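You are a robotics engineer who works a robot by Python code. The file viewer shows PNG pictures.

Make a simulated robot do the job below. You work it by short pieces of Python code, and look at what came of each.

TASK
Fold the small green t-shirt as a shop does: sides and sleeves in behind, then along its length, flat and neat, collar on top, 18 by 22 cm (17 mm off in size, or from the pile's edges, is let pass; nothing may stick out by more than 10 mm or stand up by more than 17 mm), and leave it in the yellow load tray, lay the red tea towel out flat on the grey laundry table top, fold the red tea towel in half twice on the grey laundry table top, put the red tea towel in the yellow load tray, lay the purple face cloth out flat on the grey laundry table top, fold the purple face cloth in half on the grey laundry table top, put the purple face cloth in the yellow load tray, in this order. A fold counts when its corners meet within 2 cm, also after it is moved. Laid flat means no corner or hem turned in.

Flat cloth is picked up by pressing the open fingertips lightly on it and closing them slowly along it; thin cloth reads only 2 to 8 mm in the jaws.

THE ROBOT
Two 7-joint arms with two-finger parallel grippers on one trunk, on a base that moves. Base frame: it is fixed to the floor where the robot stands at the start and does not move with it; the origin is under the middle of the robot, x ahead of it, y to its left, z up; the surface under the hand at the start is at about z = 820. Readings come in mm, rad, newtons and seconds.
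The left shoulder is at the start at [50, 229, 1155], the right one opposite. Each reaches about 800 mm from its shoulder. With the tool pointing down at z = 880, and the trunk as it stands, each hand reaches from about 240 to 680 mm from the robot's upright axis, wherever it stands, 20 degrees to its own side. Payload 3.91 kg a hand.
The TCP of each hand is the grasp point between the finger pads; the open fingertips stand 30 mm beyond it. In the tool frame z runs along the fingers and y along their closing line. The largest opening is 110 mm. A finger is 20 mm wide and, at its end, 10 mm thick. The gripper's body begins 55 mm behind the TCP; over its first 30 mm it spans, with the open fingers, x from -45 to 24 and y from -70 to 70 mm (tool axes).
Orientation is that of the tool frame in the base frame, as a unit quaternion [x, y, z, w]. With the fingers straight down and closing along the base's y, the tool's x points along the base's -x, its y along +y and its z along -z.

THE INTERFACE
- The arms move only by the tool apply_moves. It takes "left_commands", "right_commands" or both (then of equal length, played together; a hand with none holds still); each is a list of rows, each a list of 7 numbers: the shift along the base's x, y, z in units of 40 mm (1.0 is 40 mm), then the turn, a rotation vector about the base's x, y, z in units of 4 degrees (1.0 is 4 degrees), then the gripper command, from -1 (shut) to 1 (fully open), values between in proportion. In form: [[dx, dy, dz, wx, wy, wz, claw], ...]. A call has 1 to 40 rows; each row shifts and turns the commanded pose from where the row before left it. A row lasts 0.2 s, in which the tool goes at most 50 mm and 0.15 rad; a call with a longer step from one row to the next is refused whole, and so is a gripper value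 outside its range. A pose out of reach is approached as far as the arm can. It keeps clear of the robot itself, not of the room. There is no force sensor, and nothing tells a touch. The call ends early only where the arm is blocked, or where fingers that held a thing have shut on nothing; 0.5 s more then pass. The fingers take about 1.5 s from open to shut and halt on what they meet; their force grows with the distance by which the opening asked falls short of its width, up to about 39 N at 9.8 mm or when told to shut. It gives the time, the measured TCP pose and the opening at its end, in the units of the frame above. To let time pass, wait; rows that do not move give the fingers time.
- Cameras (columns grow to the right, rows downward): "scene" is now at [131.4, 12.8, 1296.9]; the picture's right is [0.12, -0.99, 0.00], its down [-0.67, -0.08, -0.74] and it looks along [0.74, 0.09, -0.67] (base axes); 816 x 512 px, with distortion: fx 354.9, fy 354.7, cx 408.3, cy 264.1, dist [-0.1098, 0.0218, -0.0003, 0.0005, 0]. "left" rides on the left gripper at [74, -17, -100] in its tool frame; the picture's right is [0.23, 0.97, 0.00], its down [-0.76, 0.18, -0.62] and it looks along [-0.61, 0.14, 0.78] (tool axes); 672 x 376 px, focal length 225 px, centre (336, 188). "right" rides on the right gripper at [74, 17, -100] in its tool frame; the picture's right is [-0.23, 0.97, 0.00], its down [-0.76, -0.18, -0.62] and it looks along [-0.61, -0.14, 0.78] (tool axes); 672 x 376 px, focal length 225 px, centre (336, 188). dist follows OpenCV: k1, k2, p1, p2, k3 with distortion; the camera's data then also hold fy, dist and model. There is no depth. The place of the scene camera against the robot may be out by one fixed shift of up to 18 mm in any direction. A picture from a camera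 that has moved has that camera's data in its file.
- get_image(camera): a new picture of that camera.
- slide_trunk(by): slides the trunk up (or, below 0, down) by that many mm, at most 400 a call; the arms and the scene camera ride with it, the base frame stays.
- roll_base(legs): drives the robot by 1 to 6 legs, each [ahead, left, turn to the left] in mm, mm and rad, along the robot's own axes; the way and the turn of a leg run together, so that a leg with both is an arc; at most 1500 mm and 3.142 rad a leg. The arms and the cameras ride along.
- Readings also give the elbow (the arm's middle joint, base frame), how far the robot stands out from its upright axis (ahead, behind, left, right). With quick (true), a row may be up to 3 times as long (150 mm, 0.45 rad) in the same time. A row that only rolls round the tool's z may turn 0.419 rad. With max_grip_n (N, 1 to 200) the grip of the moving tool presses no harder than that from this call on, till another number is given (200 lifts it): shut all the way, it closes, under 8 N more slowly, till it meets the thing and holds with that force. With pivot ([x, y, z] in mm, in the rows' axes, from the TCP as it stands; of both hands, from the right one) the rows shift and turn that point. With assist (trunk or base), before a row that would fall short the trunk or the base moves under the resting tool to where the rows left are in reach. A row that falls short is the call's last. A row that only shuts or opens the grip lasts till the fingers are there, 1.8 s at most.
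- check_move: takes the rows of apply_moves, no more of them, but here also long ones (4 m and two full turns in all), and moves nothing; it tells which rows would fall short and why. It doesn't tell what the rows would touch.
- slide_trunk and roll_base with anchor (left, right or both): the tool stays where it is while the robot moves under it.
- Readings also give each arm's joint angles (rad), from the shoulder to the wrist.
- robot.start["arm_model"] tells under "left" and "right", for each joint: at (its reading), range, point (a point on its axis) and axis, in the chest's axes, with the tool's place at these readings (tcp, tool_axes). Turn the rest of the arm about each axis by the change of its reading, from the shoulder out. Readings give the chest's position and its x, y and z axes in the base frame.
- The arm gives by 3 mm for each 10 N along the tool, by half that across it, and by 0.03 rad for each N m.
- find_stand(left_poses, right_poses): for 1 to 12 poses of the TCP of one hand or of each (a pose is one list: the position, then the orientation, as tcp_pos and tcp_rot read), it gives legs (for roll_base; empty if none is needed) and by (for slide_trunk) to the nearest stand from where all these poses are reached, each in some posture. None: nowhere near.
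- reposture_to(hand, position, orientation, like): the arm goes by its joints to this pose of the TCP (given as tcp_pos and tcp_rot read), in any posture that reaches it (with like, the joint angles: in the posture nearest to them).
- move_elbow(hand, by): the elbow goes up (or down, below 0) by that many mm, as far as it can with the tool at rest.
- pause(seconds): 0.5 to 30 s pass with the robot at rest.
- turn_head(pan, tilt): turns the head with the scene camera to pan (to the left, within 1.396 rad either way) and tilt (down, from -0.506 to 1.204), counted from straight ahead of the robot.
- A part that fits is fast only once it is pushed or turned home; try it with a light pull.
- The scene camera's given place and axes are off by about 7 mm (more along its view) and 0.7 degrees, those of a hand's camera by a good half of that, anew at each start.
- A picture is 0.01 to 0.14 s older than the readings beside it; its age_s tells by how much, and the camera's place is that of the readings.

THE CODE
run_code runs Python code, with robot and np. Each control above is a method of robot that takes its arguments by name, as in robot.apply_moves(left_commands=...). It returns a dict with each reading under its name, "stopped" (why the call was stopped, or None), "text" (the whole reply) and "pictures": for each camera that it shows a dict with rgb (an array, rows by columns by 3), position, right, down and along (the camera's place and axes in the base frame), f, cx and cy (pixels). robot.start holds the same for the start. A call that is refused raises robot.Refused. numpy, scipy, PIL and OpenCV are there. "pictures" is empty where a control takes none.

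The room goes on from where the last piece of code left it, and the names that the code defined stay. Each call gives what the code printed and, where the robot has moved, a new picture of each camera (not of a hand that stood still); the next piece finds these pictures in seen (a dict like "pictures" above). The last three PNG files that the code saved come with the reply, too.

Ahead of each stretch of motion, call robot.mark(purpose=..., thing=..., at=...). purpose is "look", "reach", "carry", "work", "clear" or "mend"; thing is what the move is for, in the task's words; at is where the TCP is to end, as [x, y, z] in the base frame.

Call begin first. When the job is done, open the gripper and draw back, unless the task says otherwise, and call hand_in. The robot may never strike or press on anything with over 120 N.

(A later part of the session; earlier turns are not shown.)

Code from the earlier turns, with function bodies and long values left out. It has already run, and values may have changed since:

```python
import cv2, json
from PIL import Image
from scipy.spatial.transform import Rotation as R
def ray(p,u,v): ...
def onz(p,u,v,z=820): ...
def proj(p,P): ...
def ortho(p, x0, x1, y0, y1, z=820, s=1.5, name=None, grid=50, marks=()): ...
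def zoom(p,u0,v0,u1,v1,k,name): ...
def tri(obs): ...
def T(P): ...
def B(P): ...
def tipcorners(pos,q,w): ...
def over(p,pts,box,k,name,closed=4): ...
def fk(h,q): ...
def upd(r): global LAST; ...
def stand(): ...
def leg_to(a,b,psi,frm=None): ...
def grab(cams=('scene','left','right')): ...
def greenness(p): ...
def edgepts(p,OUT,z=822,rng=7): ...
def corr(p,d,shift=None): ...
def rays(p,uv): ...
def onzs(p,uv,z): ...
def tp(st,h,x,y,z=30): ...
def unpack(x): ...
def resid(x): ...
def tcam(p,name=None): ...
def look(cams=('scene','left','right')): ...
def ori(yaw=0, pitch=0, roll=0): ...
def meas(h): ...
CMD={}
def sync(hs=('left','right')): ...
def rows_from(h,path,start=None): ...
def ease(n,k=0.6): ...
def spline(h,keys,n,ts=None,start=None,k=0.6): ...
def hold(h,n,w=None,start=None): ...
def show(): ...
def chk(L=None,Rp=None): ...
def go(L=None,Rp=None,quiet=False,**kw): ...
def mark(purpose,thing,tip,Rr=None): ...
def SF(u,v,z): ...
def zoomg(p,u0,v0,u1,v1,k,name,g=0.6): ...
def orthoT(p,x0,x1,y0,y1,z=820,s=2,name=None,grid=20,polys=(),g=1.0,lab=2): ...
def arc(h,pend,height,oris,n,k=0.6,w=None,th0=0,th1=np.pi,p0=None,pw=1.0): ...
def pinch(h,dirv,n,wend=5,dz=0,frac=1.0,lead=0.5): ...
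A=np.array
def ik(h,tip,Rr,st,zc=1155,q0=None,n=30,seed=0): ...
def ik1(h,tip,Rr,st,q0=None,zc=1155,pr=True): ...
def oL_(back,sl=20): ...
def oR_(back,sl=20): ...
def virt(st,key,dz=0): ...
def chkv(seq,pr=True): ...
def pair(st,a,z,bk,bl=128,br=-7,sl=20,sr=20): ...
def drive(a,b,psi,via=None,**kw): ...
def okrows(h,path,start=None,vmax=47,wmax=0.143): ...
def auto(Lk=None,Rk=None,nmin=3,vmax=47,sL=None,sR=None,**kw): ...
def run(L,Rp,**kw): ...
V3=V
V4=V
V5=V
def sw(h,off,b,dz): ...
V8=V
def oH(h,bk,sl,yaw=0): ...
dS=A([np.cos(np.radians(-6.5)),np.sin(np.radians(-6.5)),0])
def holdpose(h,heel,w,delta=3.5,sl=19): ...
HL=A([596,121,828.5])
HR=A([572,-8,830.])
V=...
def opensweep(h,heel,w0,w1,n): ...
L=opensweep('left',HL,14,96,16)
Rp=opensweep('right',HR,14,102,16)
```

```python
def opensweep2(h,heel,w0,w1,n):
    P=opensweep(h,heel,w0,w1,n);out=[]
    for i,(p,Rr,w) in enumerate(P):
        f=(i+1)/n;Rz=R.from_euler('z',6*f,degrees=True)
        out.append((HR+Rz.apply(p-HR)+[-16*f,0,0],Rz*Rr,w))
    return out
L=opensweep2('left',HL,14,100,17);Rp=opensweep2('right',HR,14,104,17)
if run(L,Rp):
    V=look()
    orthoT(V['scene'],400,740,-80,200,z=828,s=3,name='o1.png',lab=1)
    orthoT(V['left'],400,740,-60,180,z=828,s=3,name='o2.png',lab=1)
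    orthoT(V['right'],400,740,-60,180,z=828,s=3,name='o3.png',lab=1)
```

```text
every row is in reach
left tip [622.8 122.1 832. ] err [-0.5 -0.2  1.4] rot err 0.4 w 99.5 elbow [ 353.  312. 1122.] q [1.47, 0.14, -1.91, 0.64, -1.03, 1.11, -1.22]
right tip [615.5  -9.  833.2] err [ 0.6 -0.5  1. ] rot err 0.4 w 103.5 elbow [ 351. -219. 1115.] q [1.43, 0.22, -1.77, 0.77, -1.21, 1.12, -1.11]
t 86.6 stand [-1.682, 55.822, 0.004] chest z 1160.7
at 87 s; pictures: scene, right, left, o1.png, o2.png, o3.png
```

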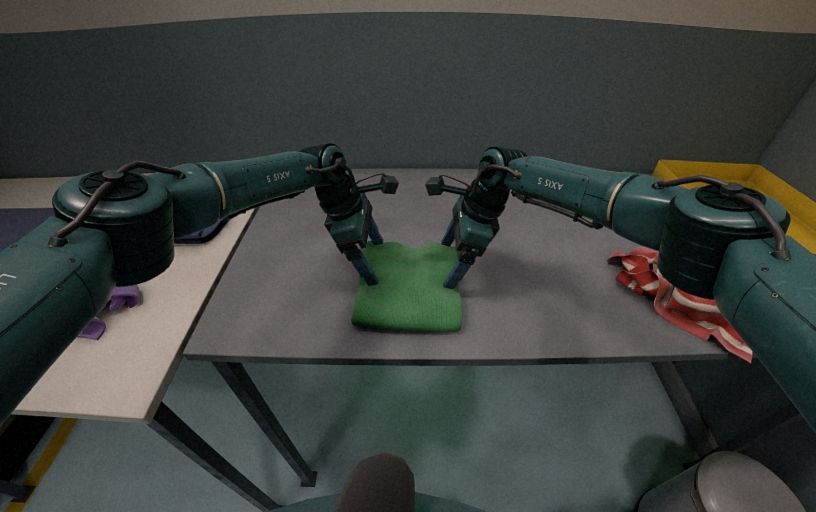

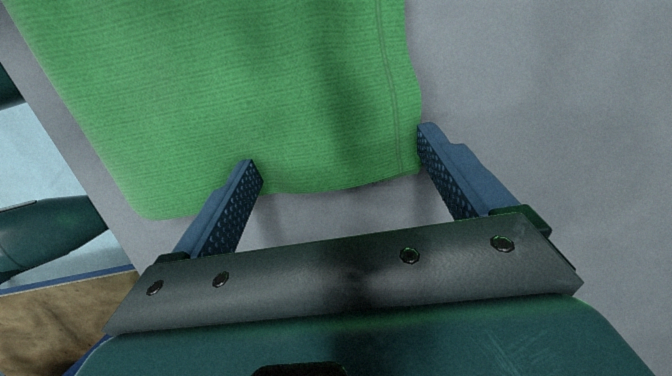

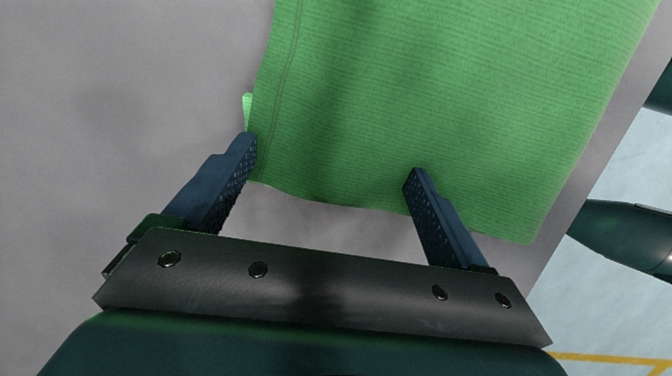

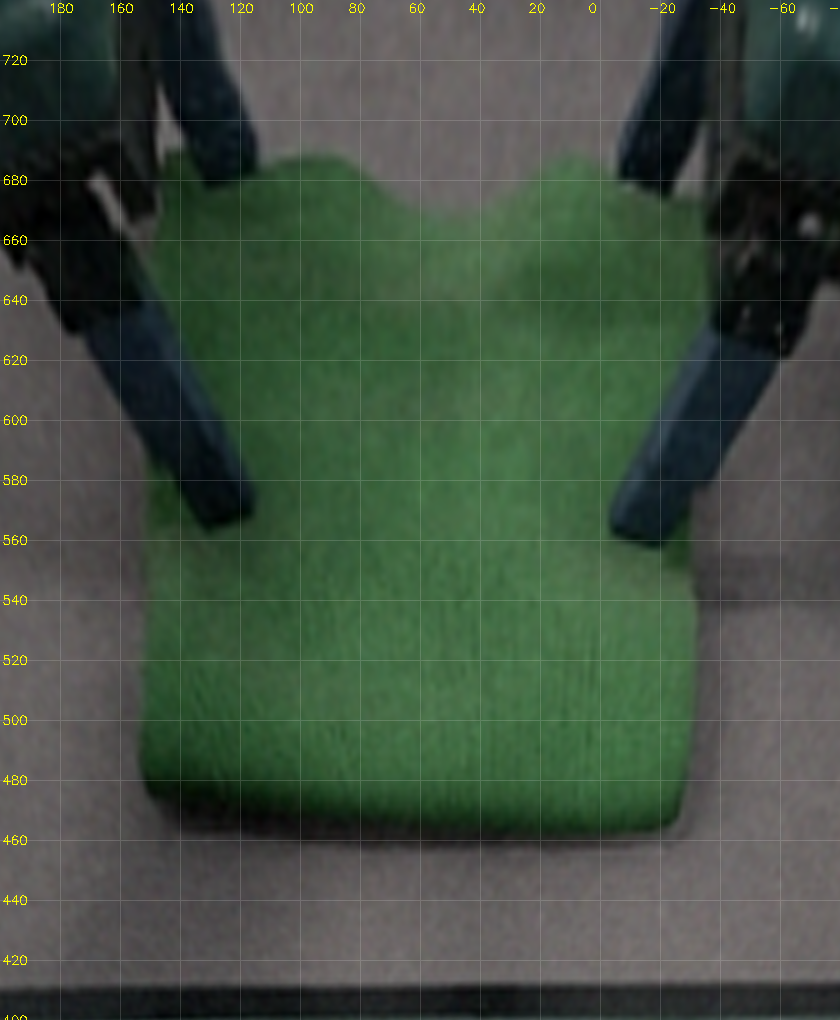

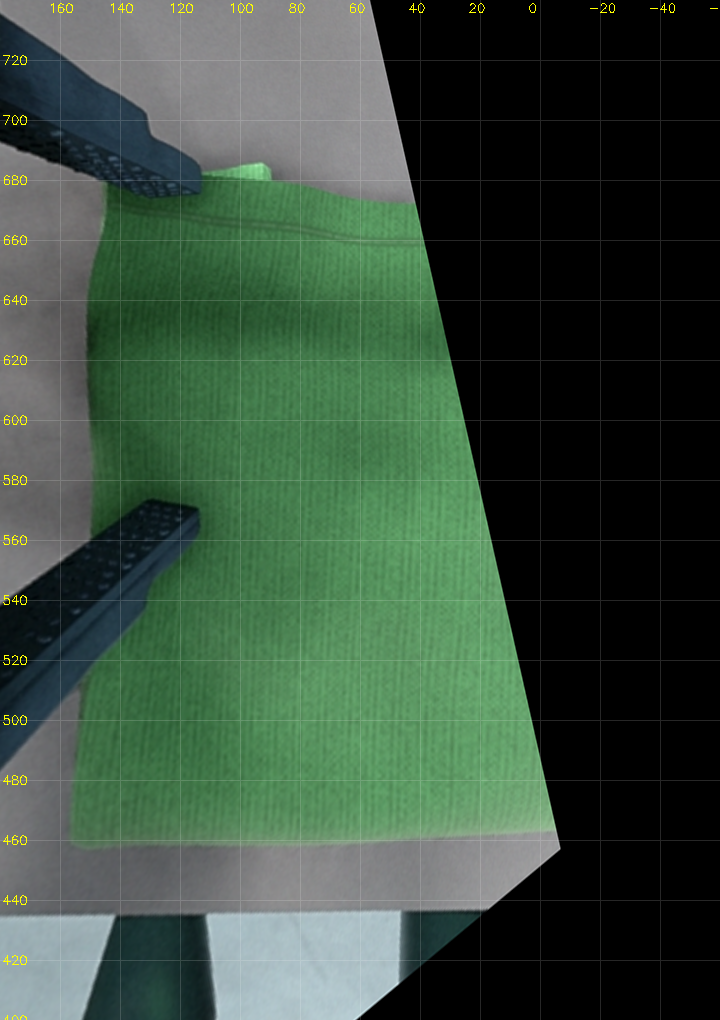

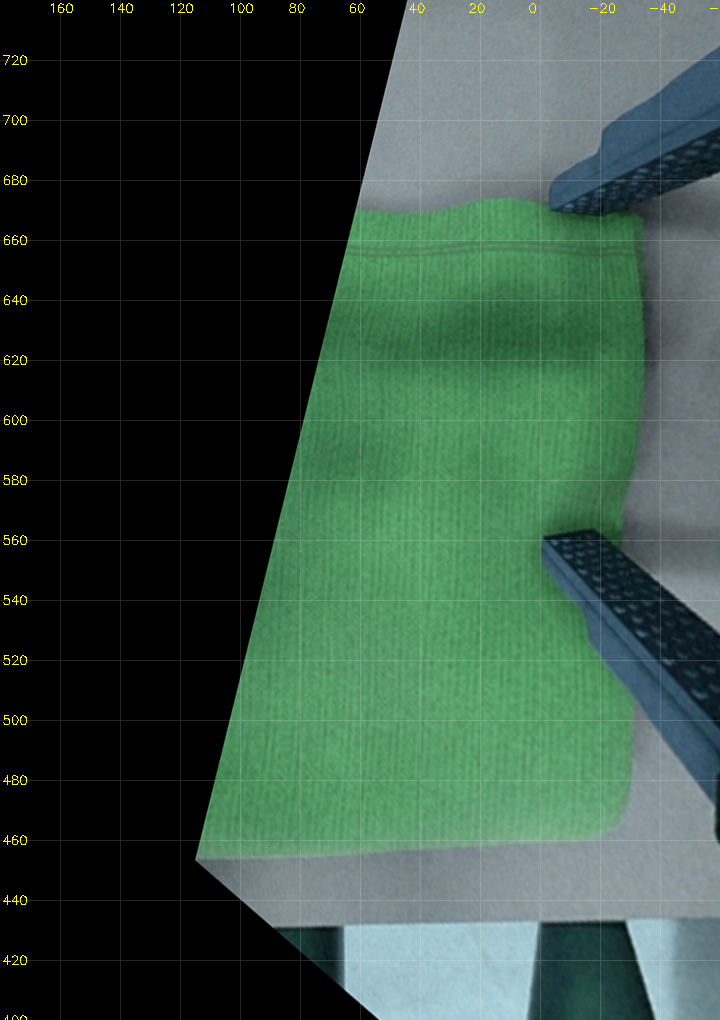

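```python
V9=V
mark('reach','small green t-shirt',[505,115,835],oL_(0,24))
pl=CMD['left'][0];pr=CMD['right'][0]
L,Rp=auto([(pl+[-1,0,22],oH('left',-5,20),100),([560,135,900],oL_(-12,28),60)],[(pr+[-1,0,22],oH('right',-5,20),104),([555,-15,901],oR_(-12,28),60)],nmin=8)
if run(L,Rp):
    V=look()
    orthoT(V['scene'],400,740,-80,200,z=828,s=3,name='o1.png',lab=1)
    orthoT(V['left'],400,740,-60,180,z=828,s=3,name='o2.png',lab=1)
    orthoT(V['right'],400,740,-60,180,z=828,s=3,name='o3.png',lab=1)
```

```text
every row is in reach
left tip [561.2 135.2 900. ] err [1.2 0.2 0. ] rot err 0.2 w 60.1 elbow [ 317.  437. 1187.] q [1.7, 0.56, -1.99, 1.46, -1.15, 0.75, -0.93]
right tip [556.2 -15.3 901.6] err [ 1.2 -0.3  0.6] rot err 0.2 w 59.8 elbow [ 314. -332. 1160.] q [1.59, 0.6, -1.82, 1.49, -1.32, 0.84, -0.84]
t 88.8 stand [-1.671, 55.921, 0.004] chest z 1160.9
at 89 s; pictures: scene, right, left, o1.png, o2.png, o3.png
```

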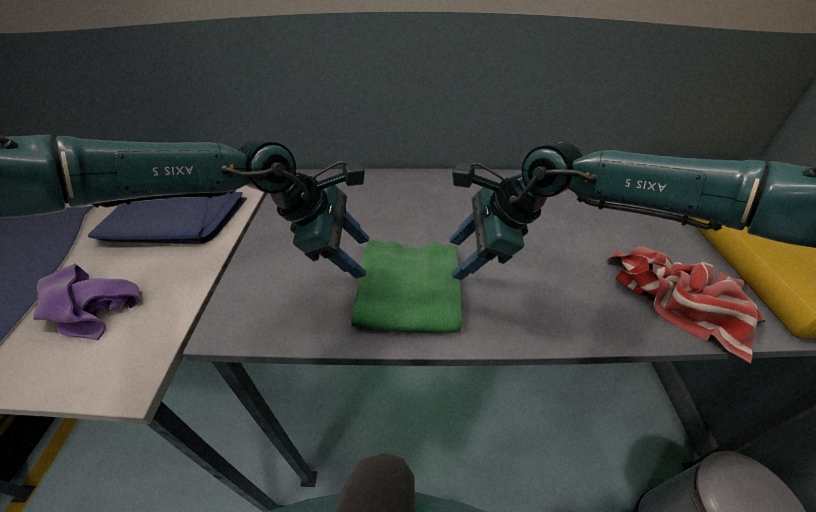

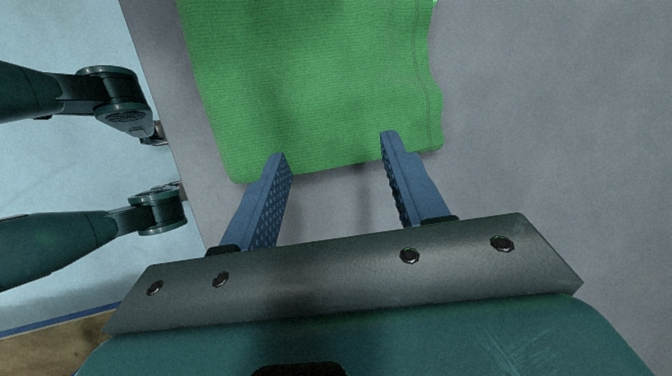

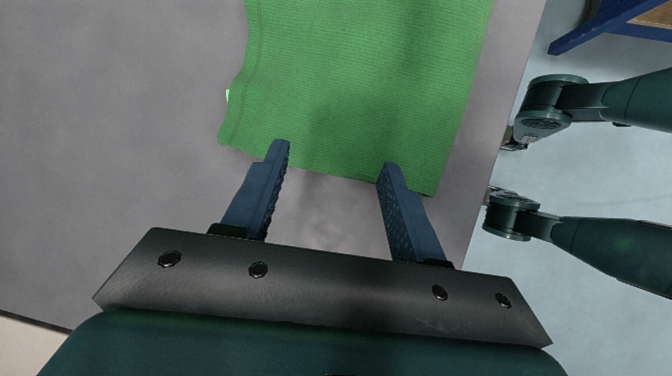

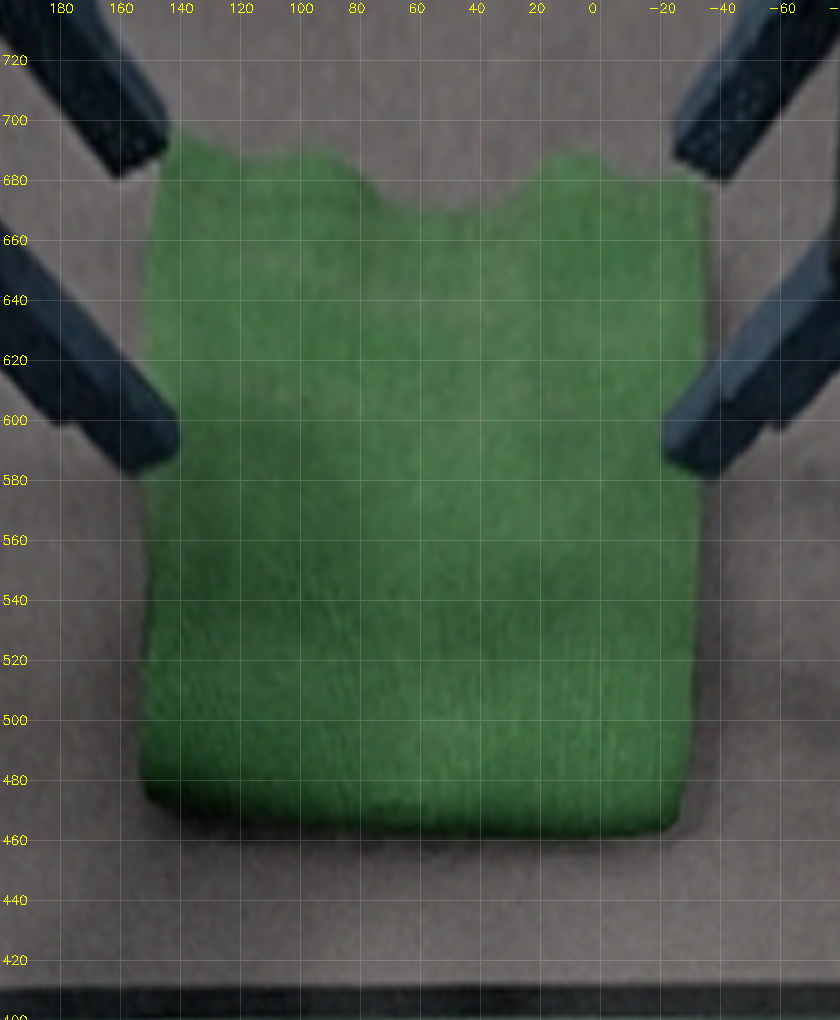

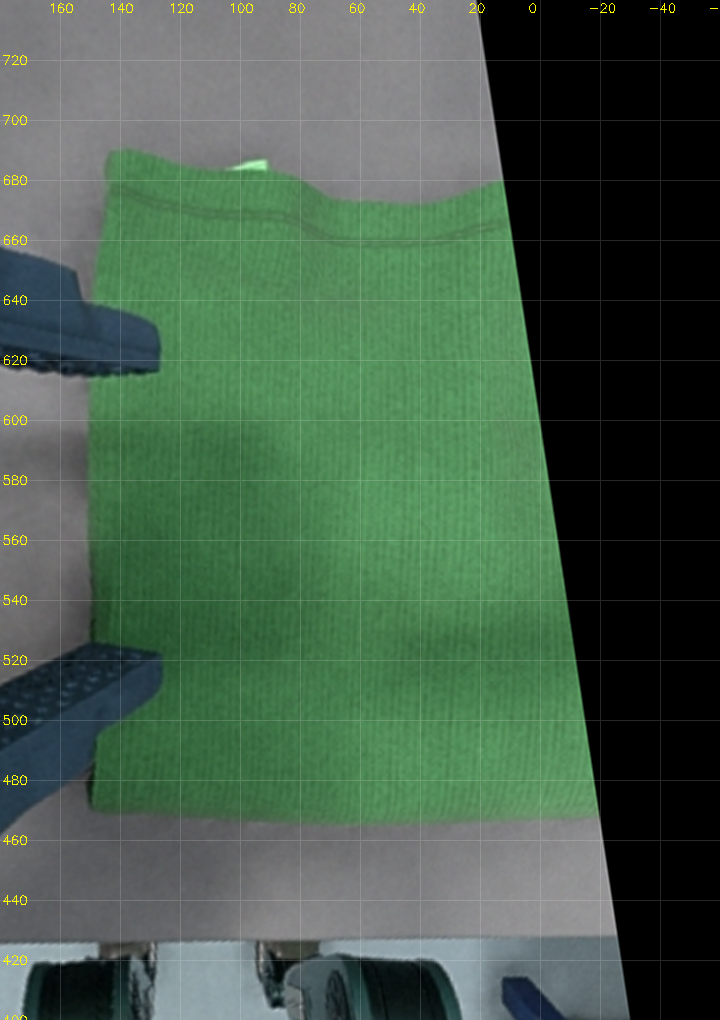

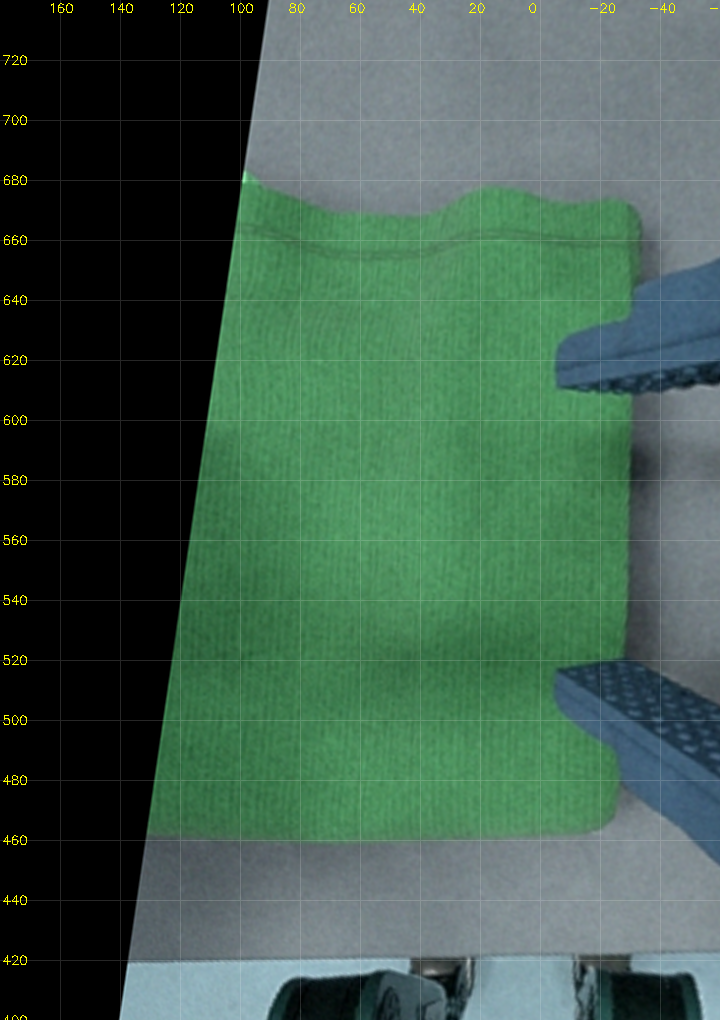

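```python
V10=V
mark('look','small green t-shirt',[565,215,850],oL_(0,62))
L,Rp=auto([([565,215,850],oL_(-5,64),60)],[([560,-100,855],oR_(-5,62),60)],nmin=8)
if run(L,Rp):
    V=look()
    print(V['left']['position'],V['right']['position'])
    zoomg(V['left'],180,0,500,150,4,'z1.png',0.9);zoomg(V['right'],180,0,500,150,4,'z2.png',0.9)
```

```text
every row is in reach
left tip [565.2 215.  850.9] err [ 0.2 -0.   0.9] rot err 0.3 w 60.1 elbow [ 280.  460. 1053.] q [1.13, 0.65, -1.48, 0.89, -0.52, 1.18, -1.88]
right tip [ 560.9 -100.2  855.7] err [ 0.9 -0.2  0.7] rot err 0.3 w 59.8 elbow [ 271. -356. 1049.] q [1.09, 0.7, -1.36, 0.98, -0.65, 1.15, -1.8]
t 90.9 stand [-1.682, 55.822, 0.004] chest z 1160.9
[571.7 291.3 975.7] [ 567.6 -177.7  976.6]
at 91 s; pictures: scene, right, left, z1.png, z2.png
```

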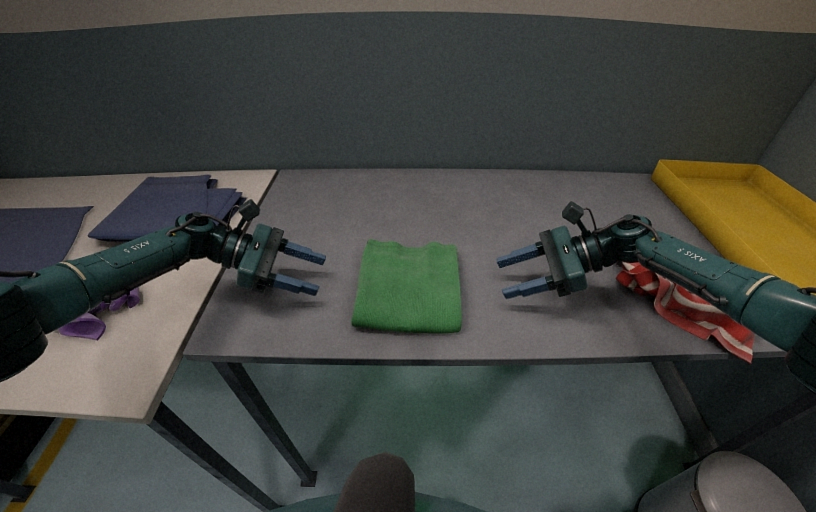

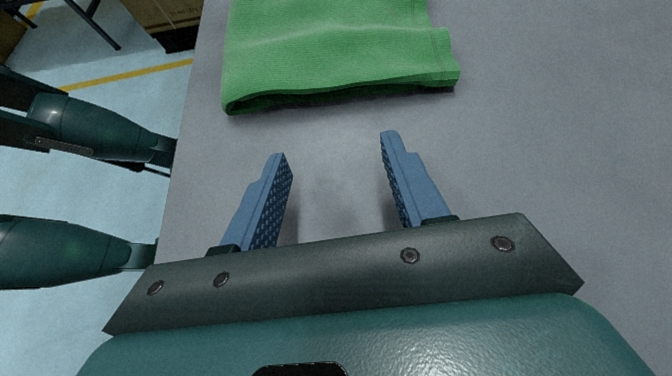

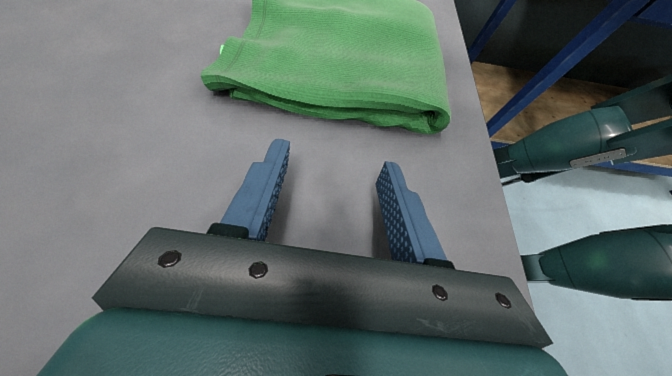

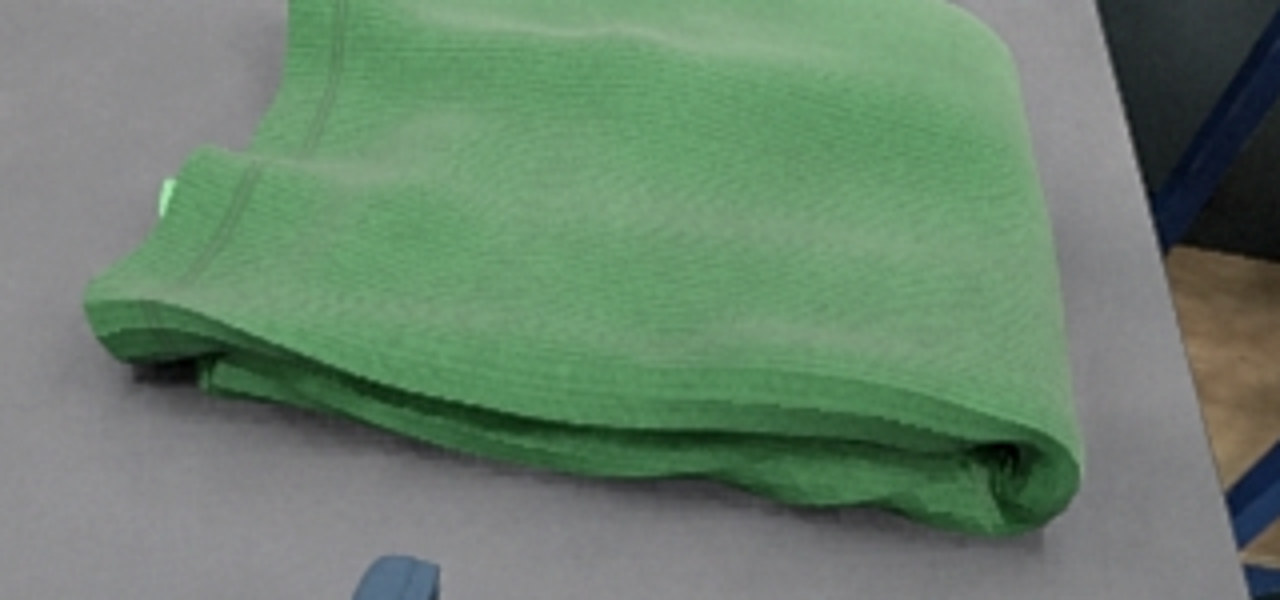

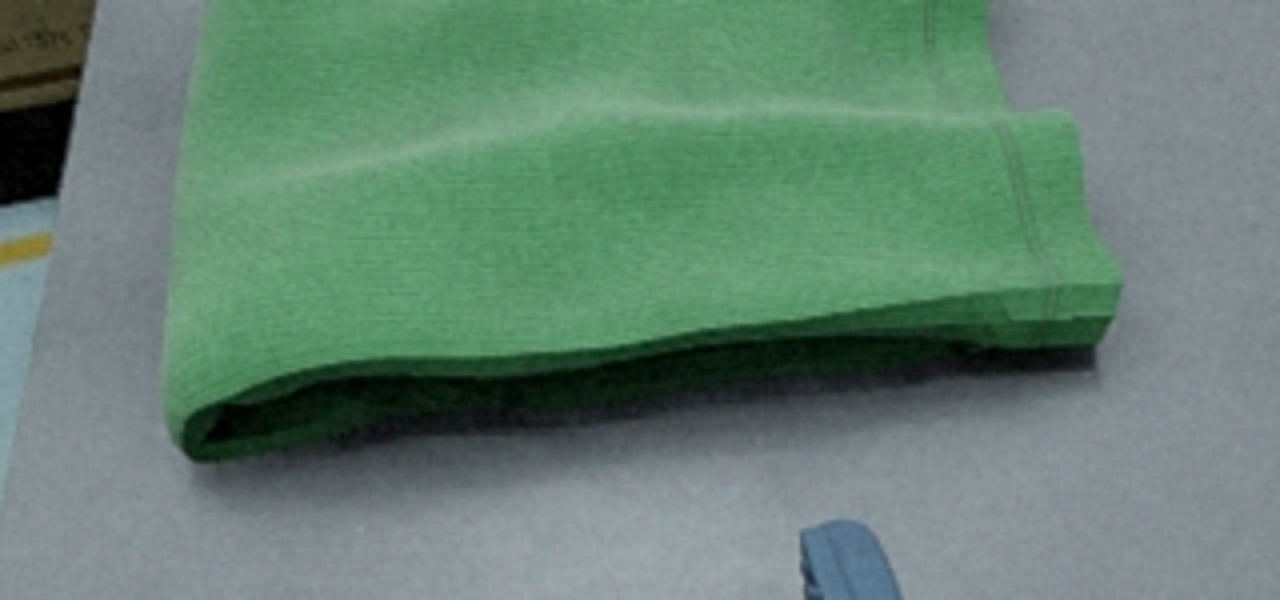

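```python
V11=V
def sideview(p,b,a0,a1,z0,z1,s,name,flip=False,g=0.8):
    As=np.arange(a0,a1,1/s);Zs=np.arange(z1,z0,-1/s);Zg,Ag=np.meshgrid(Zs,As,indexing='ij')
    uv=proj(p,np.stack([Ag.ravel(),np.full(Ag.size,b),Zg.ravel()],-1)).astype(np.float32)
    im=cv2.remap(np.ascontiguousarray(p['rgb']),uv[:,0].reshape(Ag.shape),uv[:,1].reshape(Ag.shape),cv2.INTER_CUBIC)
    im=(255*(im/255.)**g).astype(np.uint8);ov=im.copy()
    for a in np.arange(np.ceil(a0/10)*10,a1,10): cv2.line(ov,(int((a-a0)*s),0),(int((a-a0)*s),im.shape[0]),(255,255,255),1)
    for z in np.arange(np.ceil(z0/10)*10,z1,10): cv2.line(ov,(0,int((z1-z)*s)),(im.shape[1],int((z1-z)*s)),(255,255,255),1)
    im=cv2.addWeighted(im,0.85,ov,0.15,0)
    for a in np.arange(np.ceil(a0/20)*20,a1,20): cv2.putText(im,str(int(a)),(int((a-a0)*s)-12,12),0,0.42,(255,255,0),1)
    for z in np.arange(np.ceil(z0/10)*10,z1,10): cv2.putText(im,str(int(z)),(2,int((z1-z)*s)+4),0,0.42,(255,255,0),1)
    if name: Image.fromarray(im).save(name)
    return im
Image.fromarray(np.vstack([sideview(V['left'],149,440,710,805,870,5,None),sideview(V['right'],-30,440,710,805,870,5,None,g=0.6)])).save('o1.png')
print(tri([(V['left'],200.7,73.2),(V['scene'],368,240)]))
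print(tri([(V['right'],460,70.5),(V['scene'],457,245)]))
print(tri([(V['right'],447,28),(V['scene'],436,242)]))
print(tri([(V['left'],230,37),(V['scene'],394,242)]))
orthoT(V['scene'],400,740,-80,200,z=828,s=3,name='o2.png',lab=1)
```

```text
(array([679.4, 142.4, 839.9]), [array([1.4, 1.4]), array([ 0.1, -0.6])])
(array([664.2, -35.5, 842.5]), [array([-2.1,  2.2]), array([-0.2, -0.9])])
(array([664.9,   6.4, 849. ]), [array([-1.9,  2.2]), array([-0.1, -0.9])])
(array([673.3,  89.6, 839. ]), [array([0.2, 0.3]), array([ 0. , -0.1])])
at 91 s; pictures: o1.png, o2.png
```

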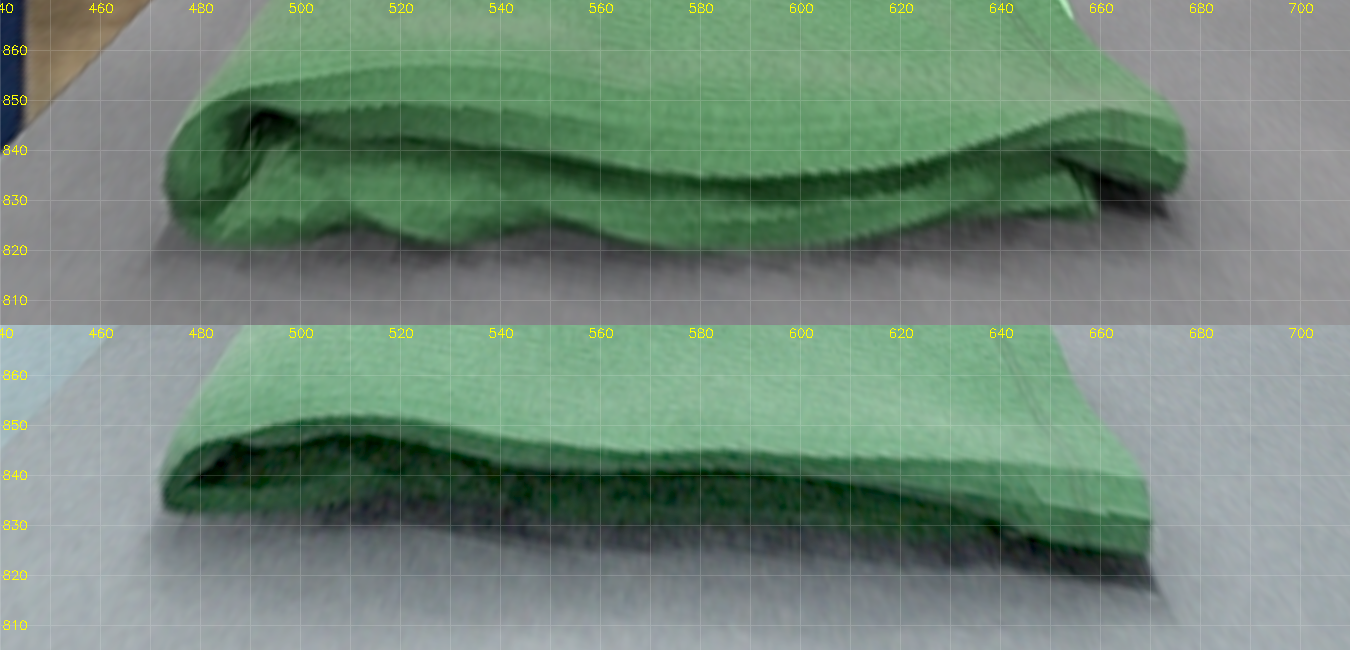

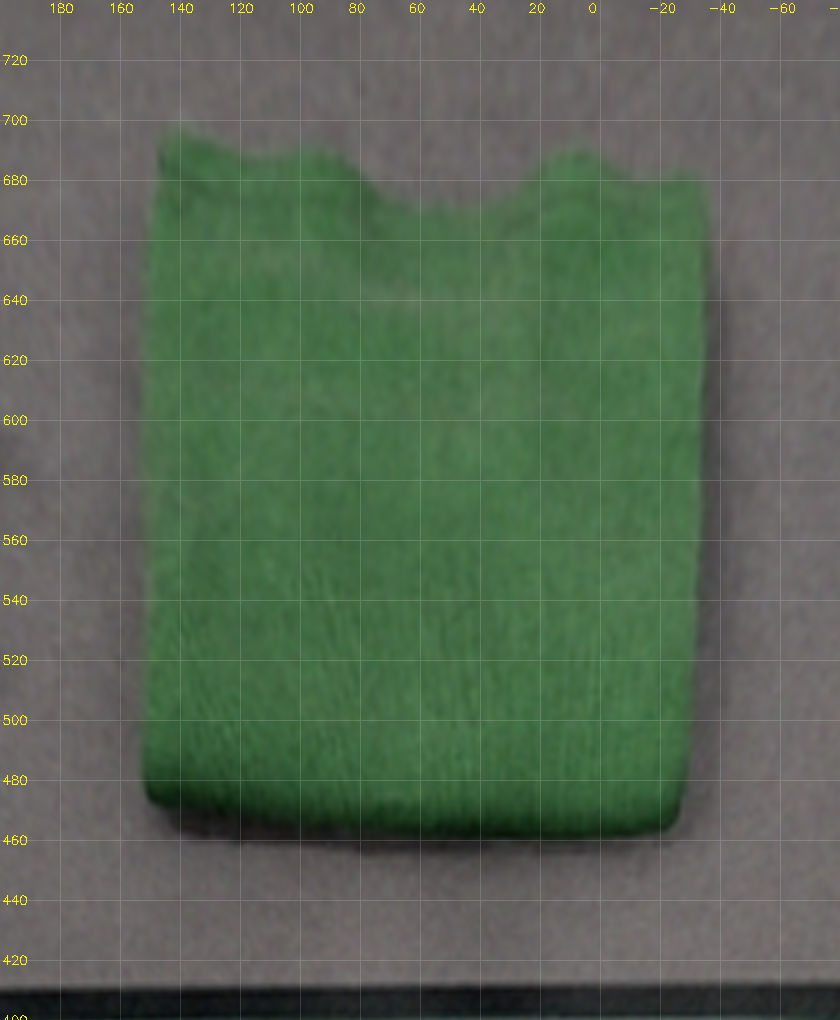

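```python
mark('mend','small green t-shirt',[455,120,833],oL_(0,22))
L,Rp=auto([([535,150,885],oL_(-3,38),30),([528,121,856],oL_(0,23),14),([528,120,830.5],oL_(0,22),14)],[([530,-35,888],oR_(-3,38),30),([523,-2,857],oR_(0,23),14),([523,-1,832.5],oR_(0,22),14)],nmin=11)
if run(L,Rp):
    e={h:meas(h)[0][2]-CMD[h][0][2] for h in CMD};print(e)
    V=look()
```

```text
every row is in reach
left tip [528.4 119.6 831.3] err [ 0.4 -0.4  0.8] rot err 0.3 w 12.2 elbow [ 336.  399. 1155.] q [1.59, 0.42, -2.02, 1.32, -1.11, 0.88, -0.89]
right tip [524.1  -1.  834.2] err [ 1.1 -0.   1.7] rot err 0.2 w 13.7 elbow [ 332. -294. 1135.] q [1.5, 0.47, -1.86, 1.36, -1.28, 0.95, -0.8]
t 94.3 stand [-1.682, 55.822, 0.004] chest z 1159.7
{'left': np.float64(0.8392941188226359), 'right': np.float64(1.707878295245564)}
at 95 s; pictures: scene, right, left
```

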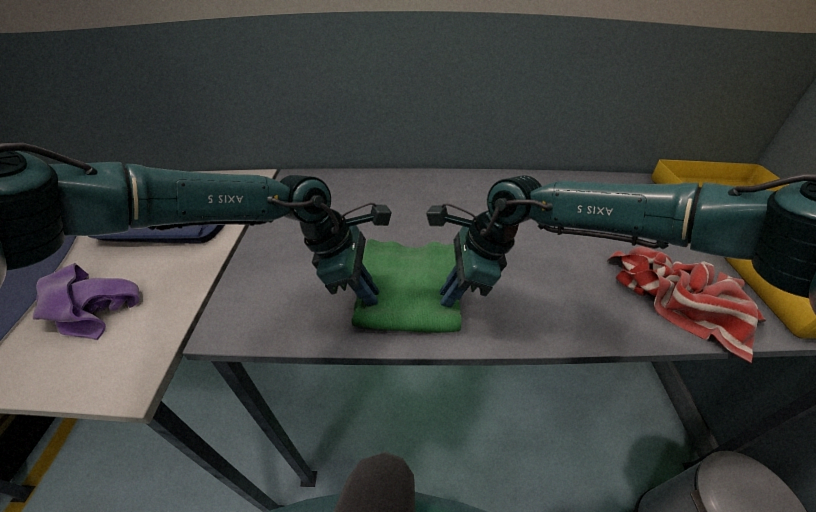

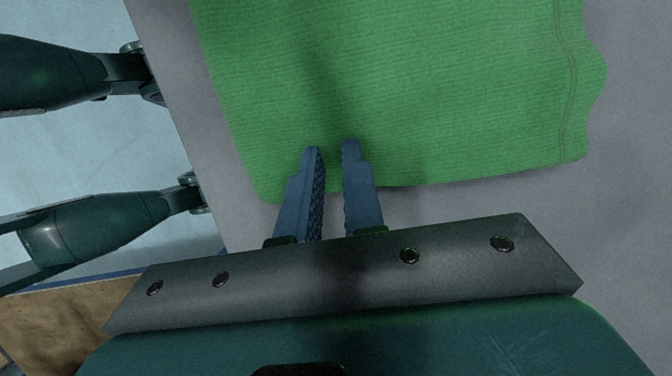

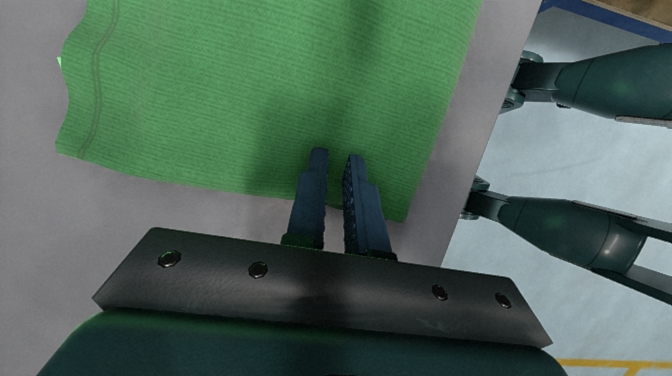

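```python
L,Rp=auto([([451,121,830],oL_(0,22),14)],[([450,0,832.8],oR_(0,22),14)],nmin=9)
ok=run(L,Rp)
if ok:
    mark('reach','small green t-shirt',[360,120,838],oL_(-65,30))
    L,Rp=auto([([445,124,875],oL_(-8,26),25),([385,128,900],oL_(-35,32),50),([362,125,850],oL_(-60,32),64)],[([444,-3,877],oR_(-8,26),25),([380,-7,901],oR_(-35,32),50),([357,-4,851],oR_(-60,32),64)],k=0.4)
    print(len(L));run(L,Rp)
    V=look()
    orthoT(V['scene'],340,680,-80,200,z=828,s=3,name='o1.png',lab=1)
```

```text
every row is in reach
left tip [451.9 121.3 831. ] err [0.9 0.3 1. ] rot err 0.3 w 12.2 elbow [ 320.  430. 1184.] q [1.7, 0.53, -2.15, 1.7, -1.26, 0.71, -0.62]
right tip [452.   -0.1 833.8] err [ 2.  -0.1  1. ] rot err 0.3 w 13.7 elbow [ 317. -327. 1152.] q [1.58, 0.58, -1.97, 1.71, -1.41, 0.84, -0.55]
t 96.9 stand [-1.682, 55.822, 0.004] chest z 1157.3
10
every row is in reach
left tip [362.5 125.5 851.1] err [0.5 0.5 1.1] rot err 0.3 w 63.8 elbow [-55. 386. 884.] q [-0.42, 0.35, -0.37, 2.36, -2.83, 0.71, -1.43]
right tip [358.3  -4.7 851.5] err [ 1.3 -0.7  0.5] rot err 0.2 w 64.5 elbow [ -66. -252.  883.] q [-0.46, 0.28, -0.35, 2.37, -2.83, 0.73, -1.51]
t 104.6 stand [-1.682, 55.822, 0.004] chest z 1160.2
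at 105 s; pictures: scene, right, left, o1.png
```

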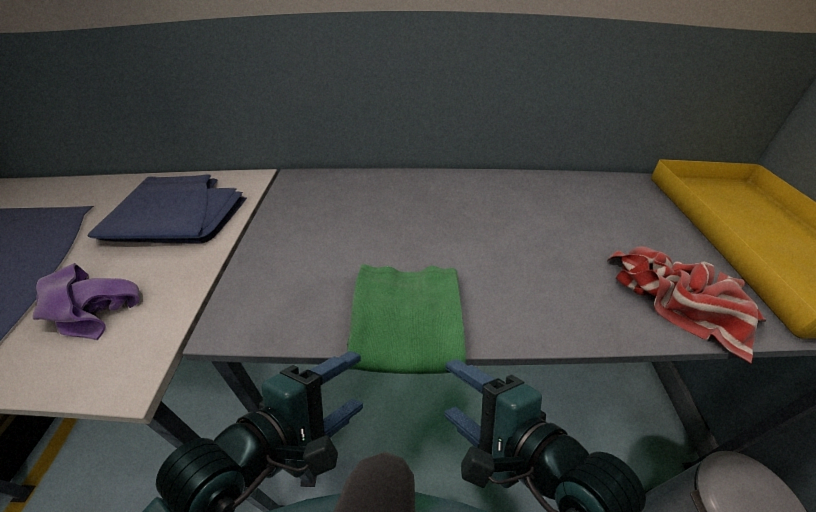

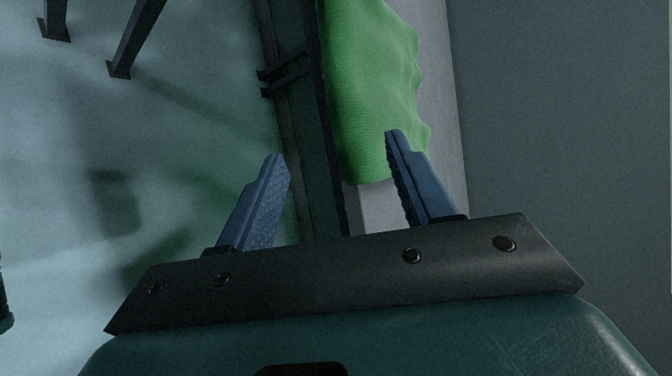

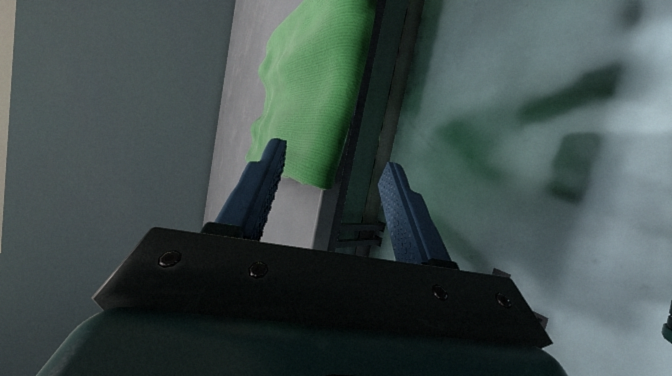

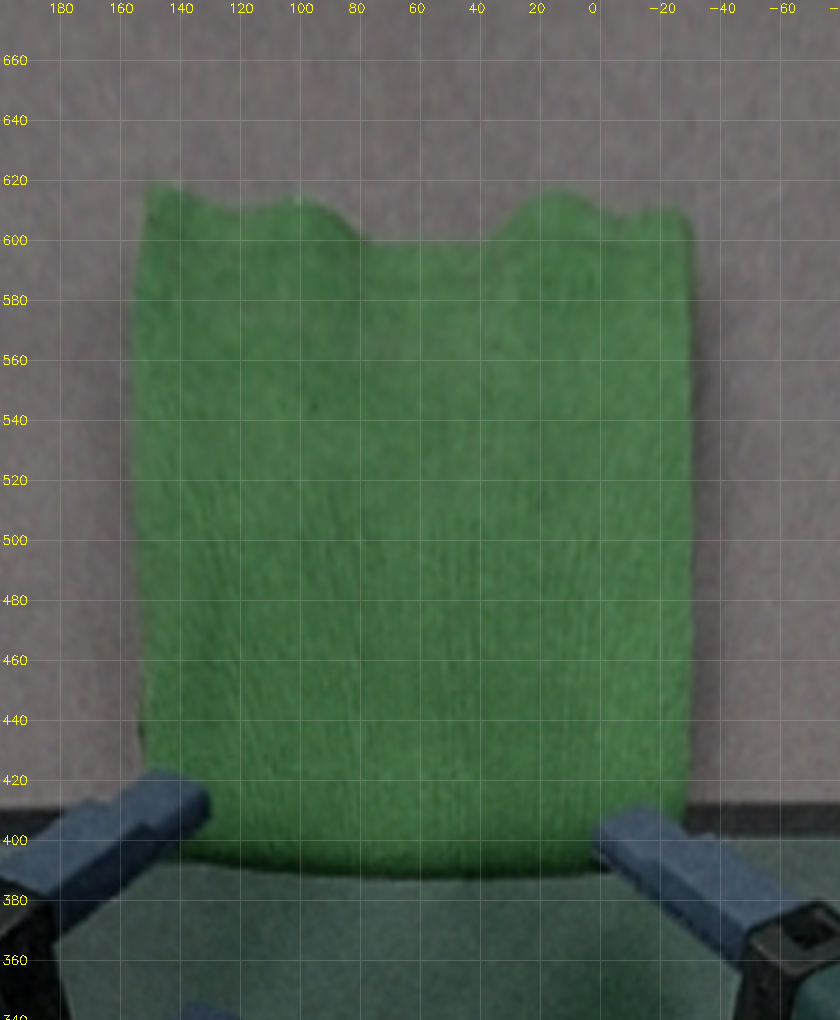

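```python
V12=V
def frontview(p,a,b0,b1,z0,z1,s,g=0.6):
    Bs=np.arange(b1,b0,-1/s);Zs=np.arange(z1,z0,-1/s);Zg,Bg=np.meshgrid(Zs,Bs,indexing='ij')
    P=np.stack([np.full(Bg.size,a),Bg.ravel(),Zg.ravel()],-1)
    uv=proj(p,P).astype(np.float32);uv[(P-p['position'])@p['along']<5]=-10
    im=cv2.remap(np.ascontiguousarray(p['rgb']),uv[:,0].reshape(Bg.shape),uv[:,1].reshape(Bg.shape),cv2.INTER_CUBIC)
    im=(255*(im/255.)**g).astype(np.uint8);ov=im.copy()
    for b in np.arange(np.ceil(b0/10)*10,b1,10): cv2.line(ov,(int((b1-b)*s),0),(int((b1-b)*s),im.shape[0]),(255,255,255),1)
    for z in np.arange(np.ceil(z0/10)*10,z1,10): cv2.line(ov,(0,int((z1-z)*s)),(im.shape[1],int((z1-z)*s)),(255,255,255),1)
    im=cv2.addWeighted(im,0.85,ov,0.15,0)
    for b in np.arange(np.ceil(b0/20)*20,b1,20): cv2.putText(im,str(int(b)),(int((b1-b)*s)-12,12),0,0.42,(255,255,0),1)
    for z in np.arange(np.ceil(z0/10)*10,z1,10): cv2.putText(im,str(int(z)),(2,int((z1-z)*s)+4),0,0.42,(255,255,0),1)
    return im
print(V['left']['position'],V['right']['position'])
Image.fromarray(np.vstack([frontview(V['left'],420,-100,240,770,890,4),frontview(V['right'],416,-100,240,770,890,4)])).save('o1.png')
```

```text
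[245.7 125.1 939. ] [243.4 -11.2 937.6]
at 105 s; pictures: o1.png
```

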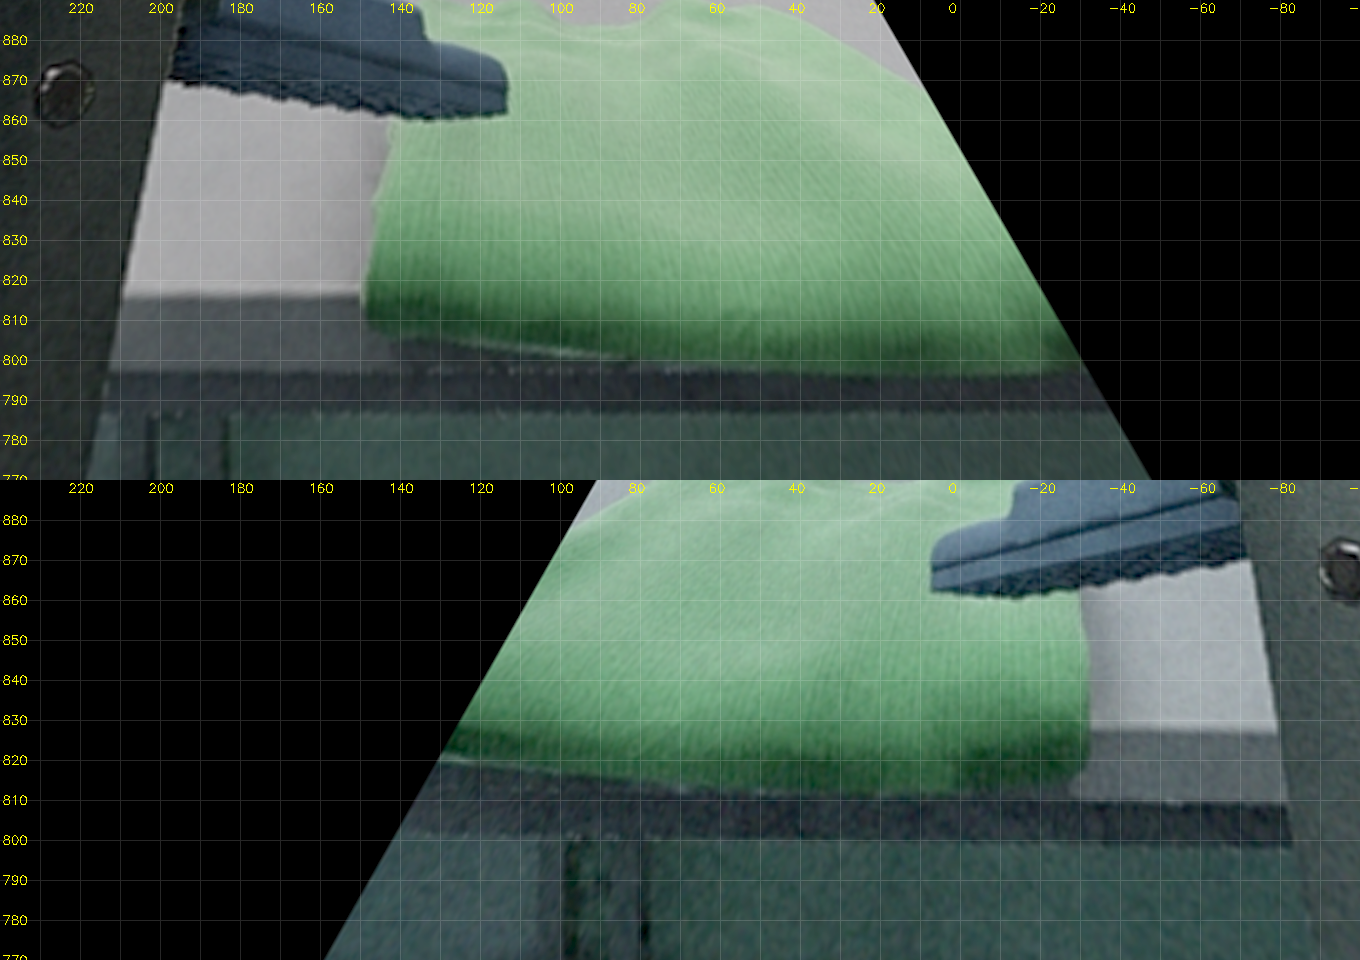

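```python
print('rack foot',tri([(V8['left'],589,56),(V10['left'],550,51),(V4['right'],251,215),(V5['right'],283,206),(V3['right'],246,226)]))
for pit in(72,68,65):
    L,Rp=auto([([380,126,838],oL_(-pit+2,31),58),([406.5,124,830],oL_(-pit,31),50)],[([378,-9,842],oR_(-pit+2,31),58),([404.5,-7,834],oR_(-pit,31),50)],nmin=7)
    r=chk(L,Rp)
    if 'every row' in r['text']: break
print(pit)
if 'every row' in r['text']:
    mark('reach','small green t-shirt',[406.5,124,830],oL_(-pit,31))
    go(L,Rp);V=look()
    zoomg(V['left'],230,60,440,260,4,'z1.png',0.7);zoomg(V['right'],230,60,440,260,4,'z2.png',0.7)
```

```text
rack foot (array([-115.7, -430.6,   -9.6]), [array([3. , 0.9]), array([ 1.5, -0.2]), array([ 0.3, -0.3]), array([ 0.1, -0.7]), array([2.3, 0.7])])
every row is in reach
72
left tip [407.1 123.7 830.9] err [ 0.6 -0.3  0.9] rot err 0.2 w 48.9 elbow [-48. 355. 872.] q [-0.38, 0.24, -0.33, 2.14, -2.68, 0.43, -1.78]
right tip [405.6  -7.1 834.6] err [ 1.1 -0.1  0.6] rot err 0.3 w 51.4 elbow [ -54. -230.  872.] q [-0.4, 0.21, -0.3, 2.15, -2.63, 0.44, -1.87]
t 106.9 stand [-1.671, 55.921, 0.004] chest z 1160.1
at 107 s; pictures: scene, right, left, z1.png, z2.png
```

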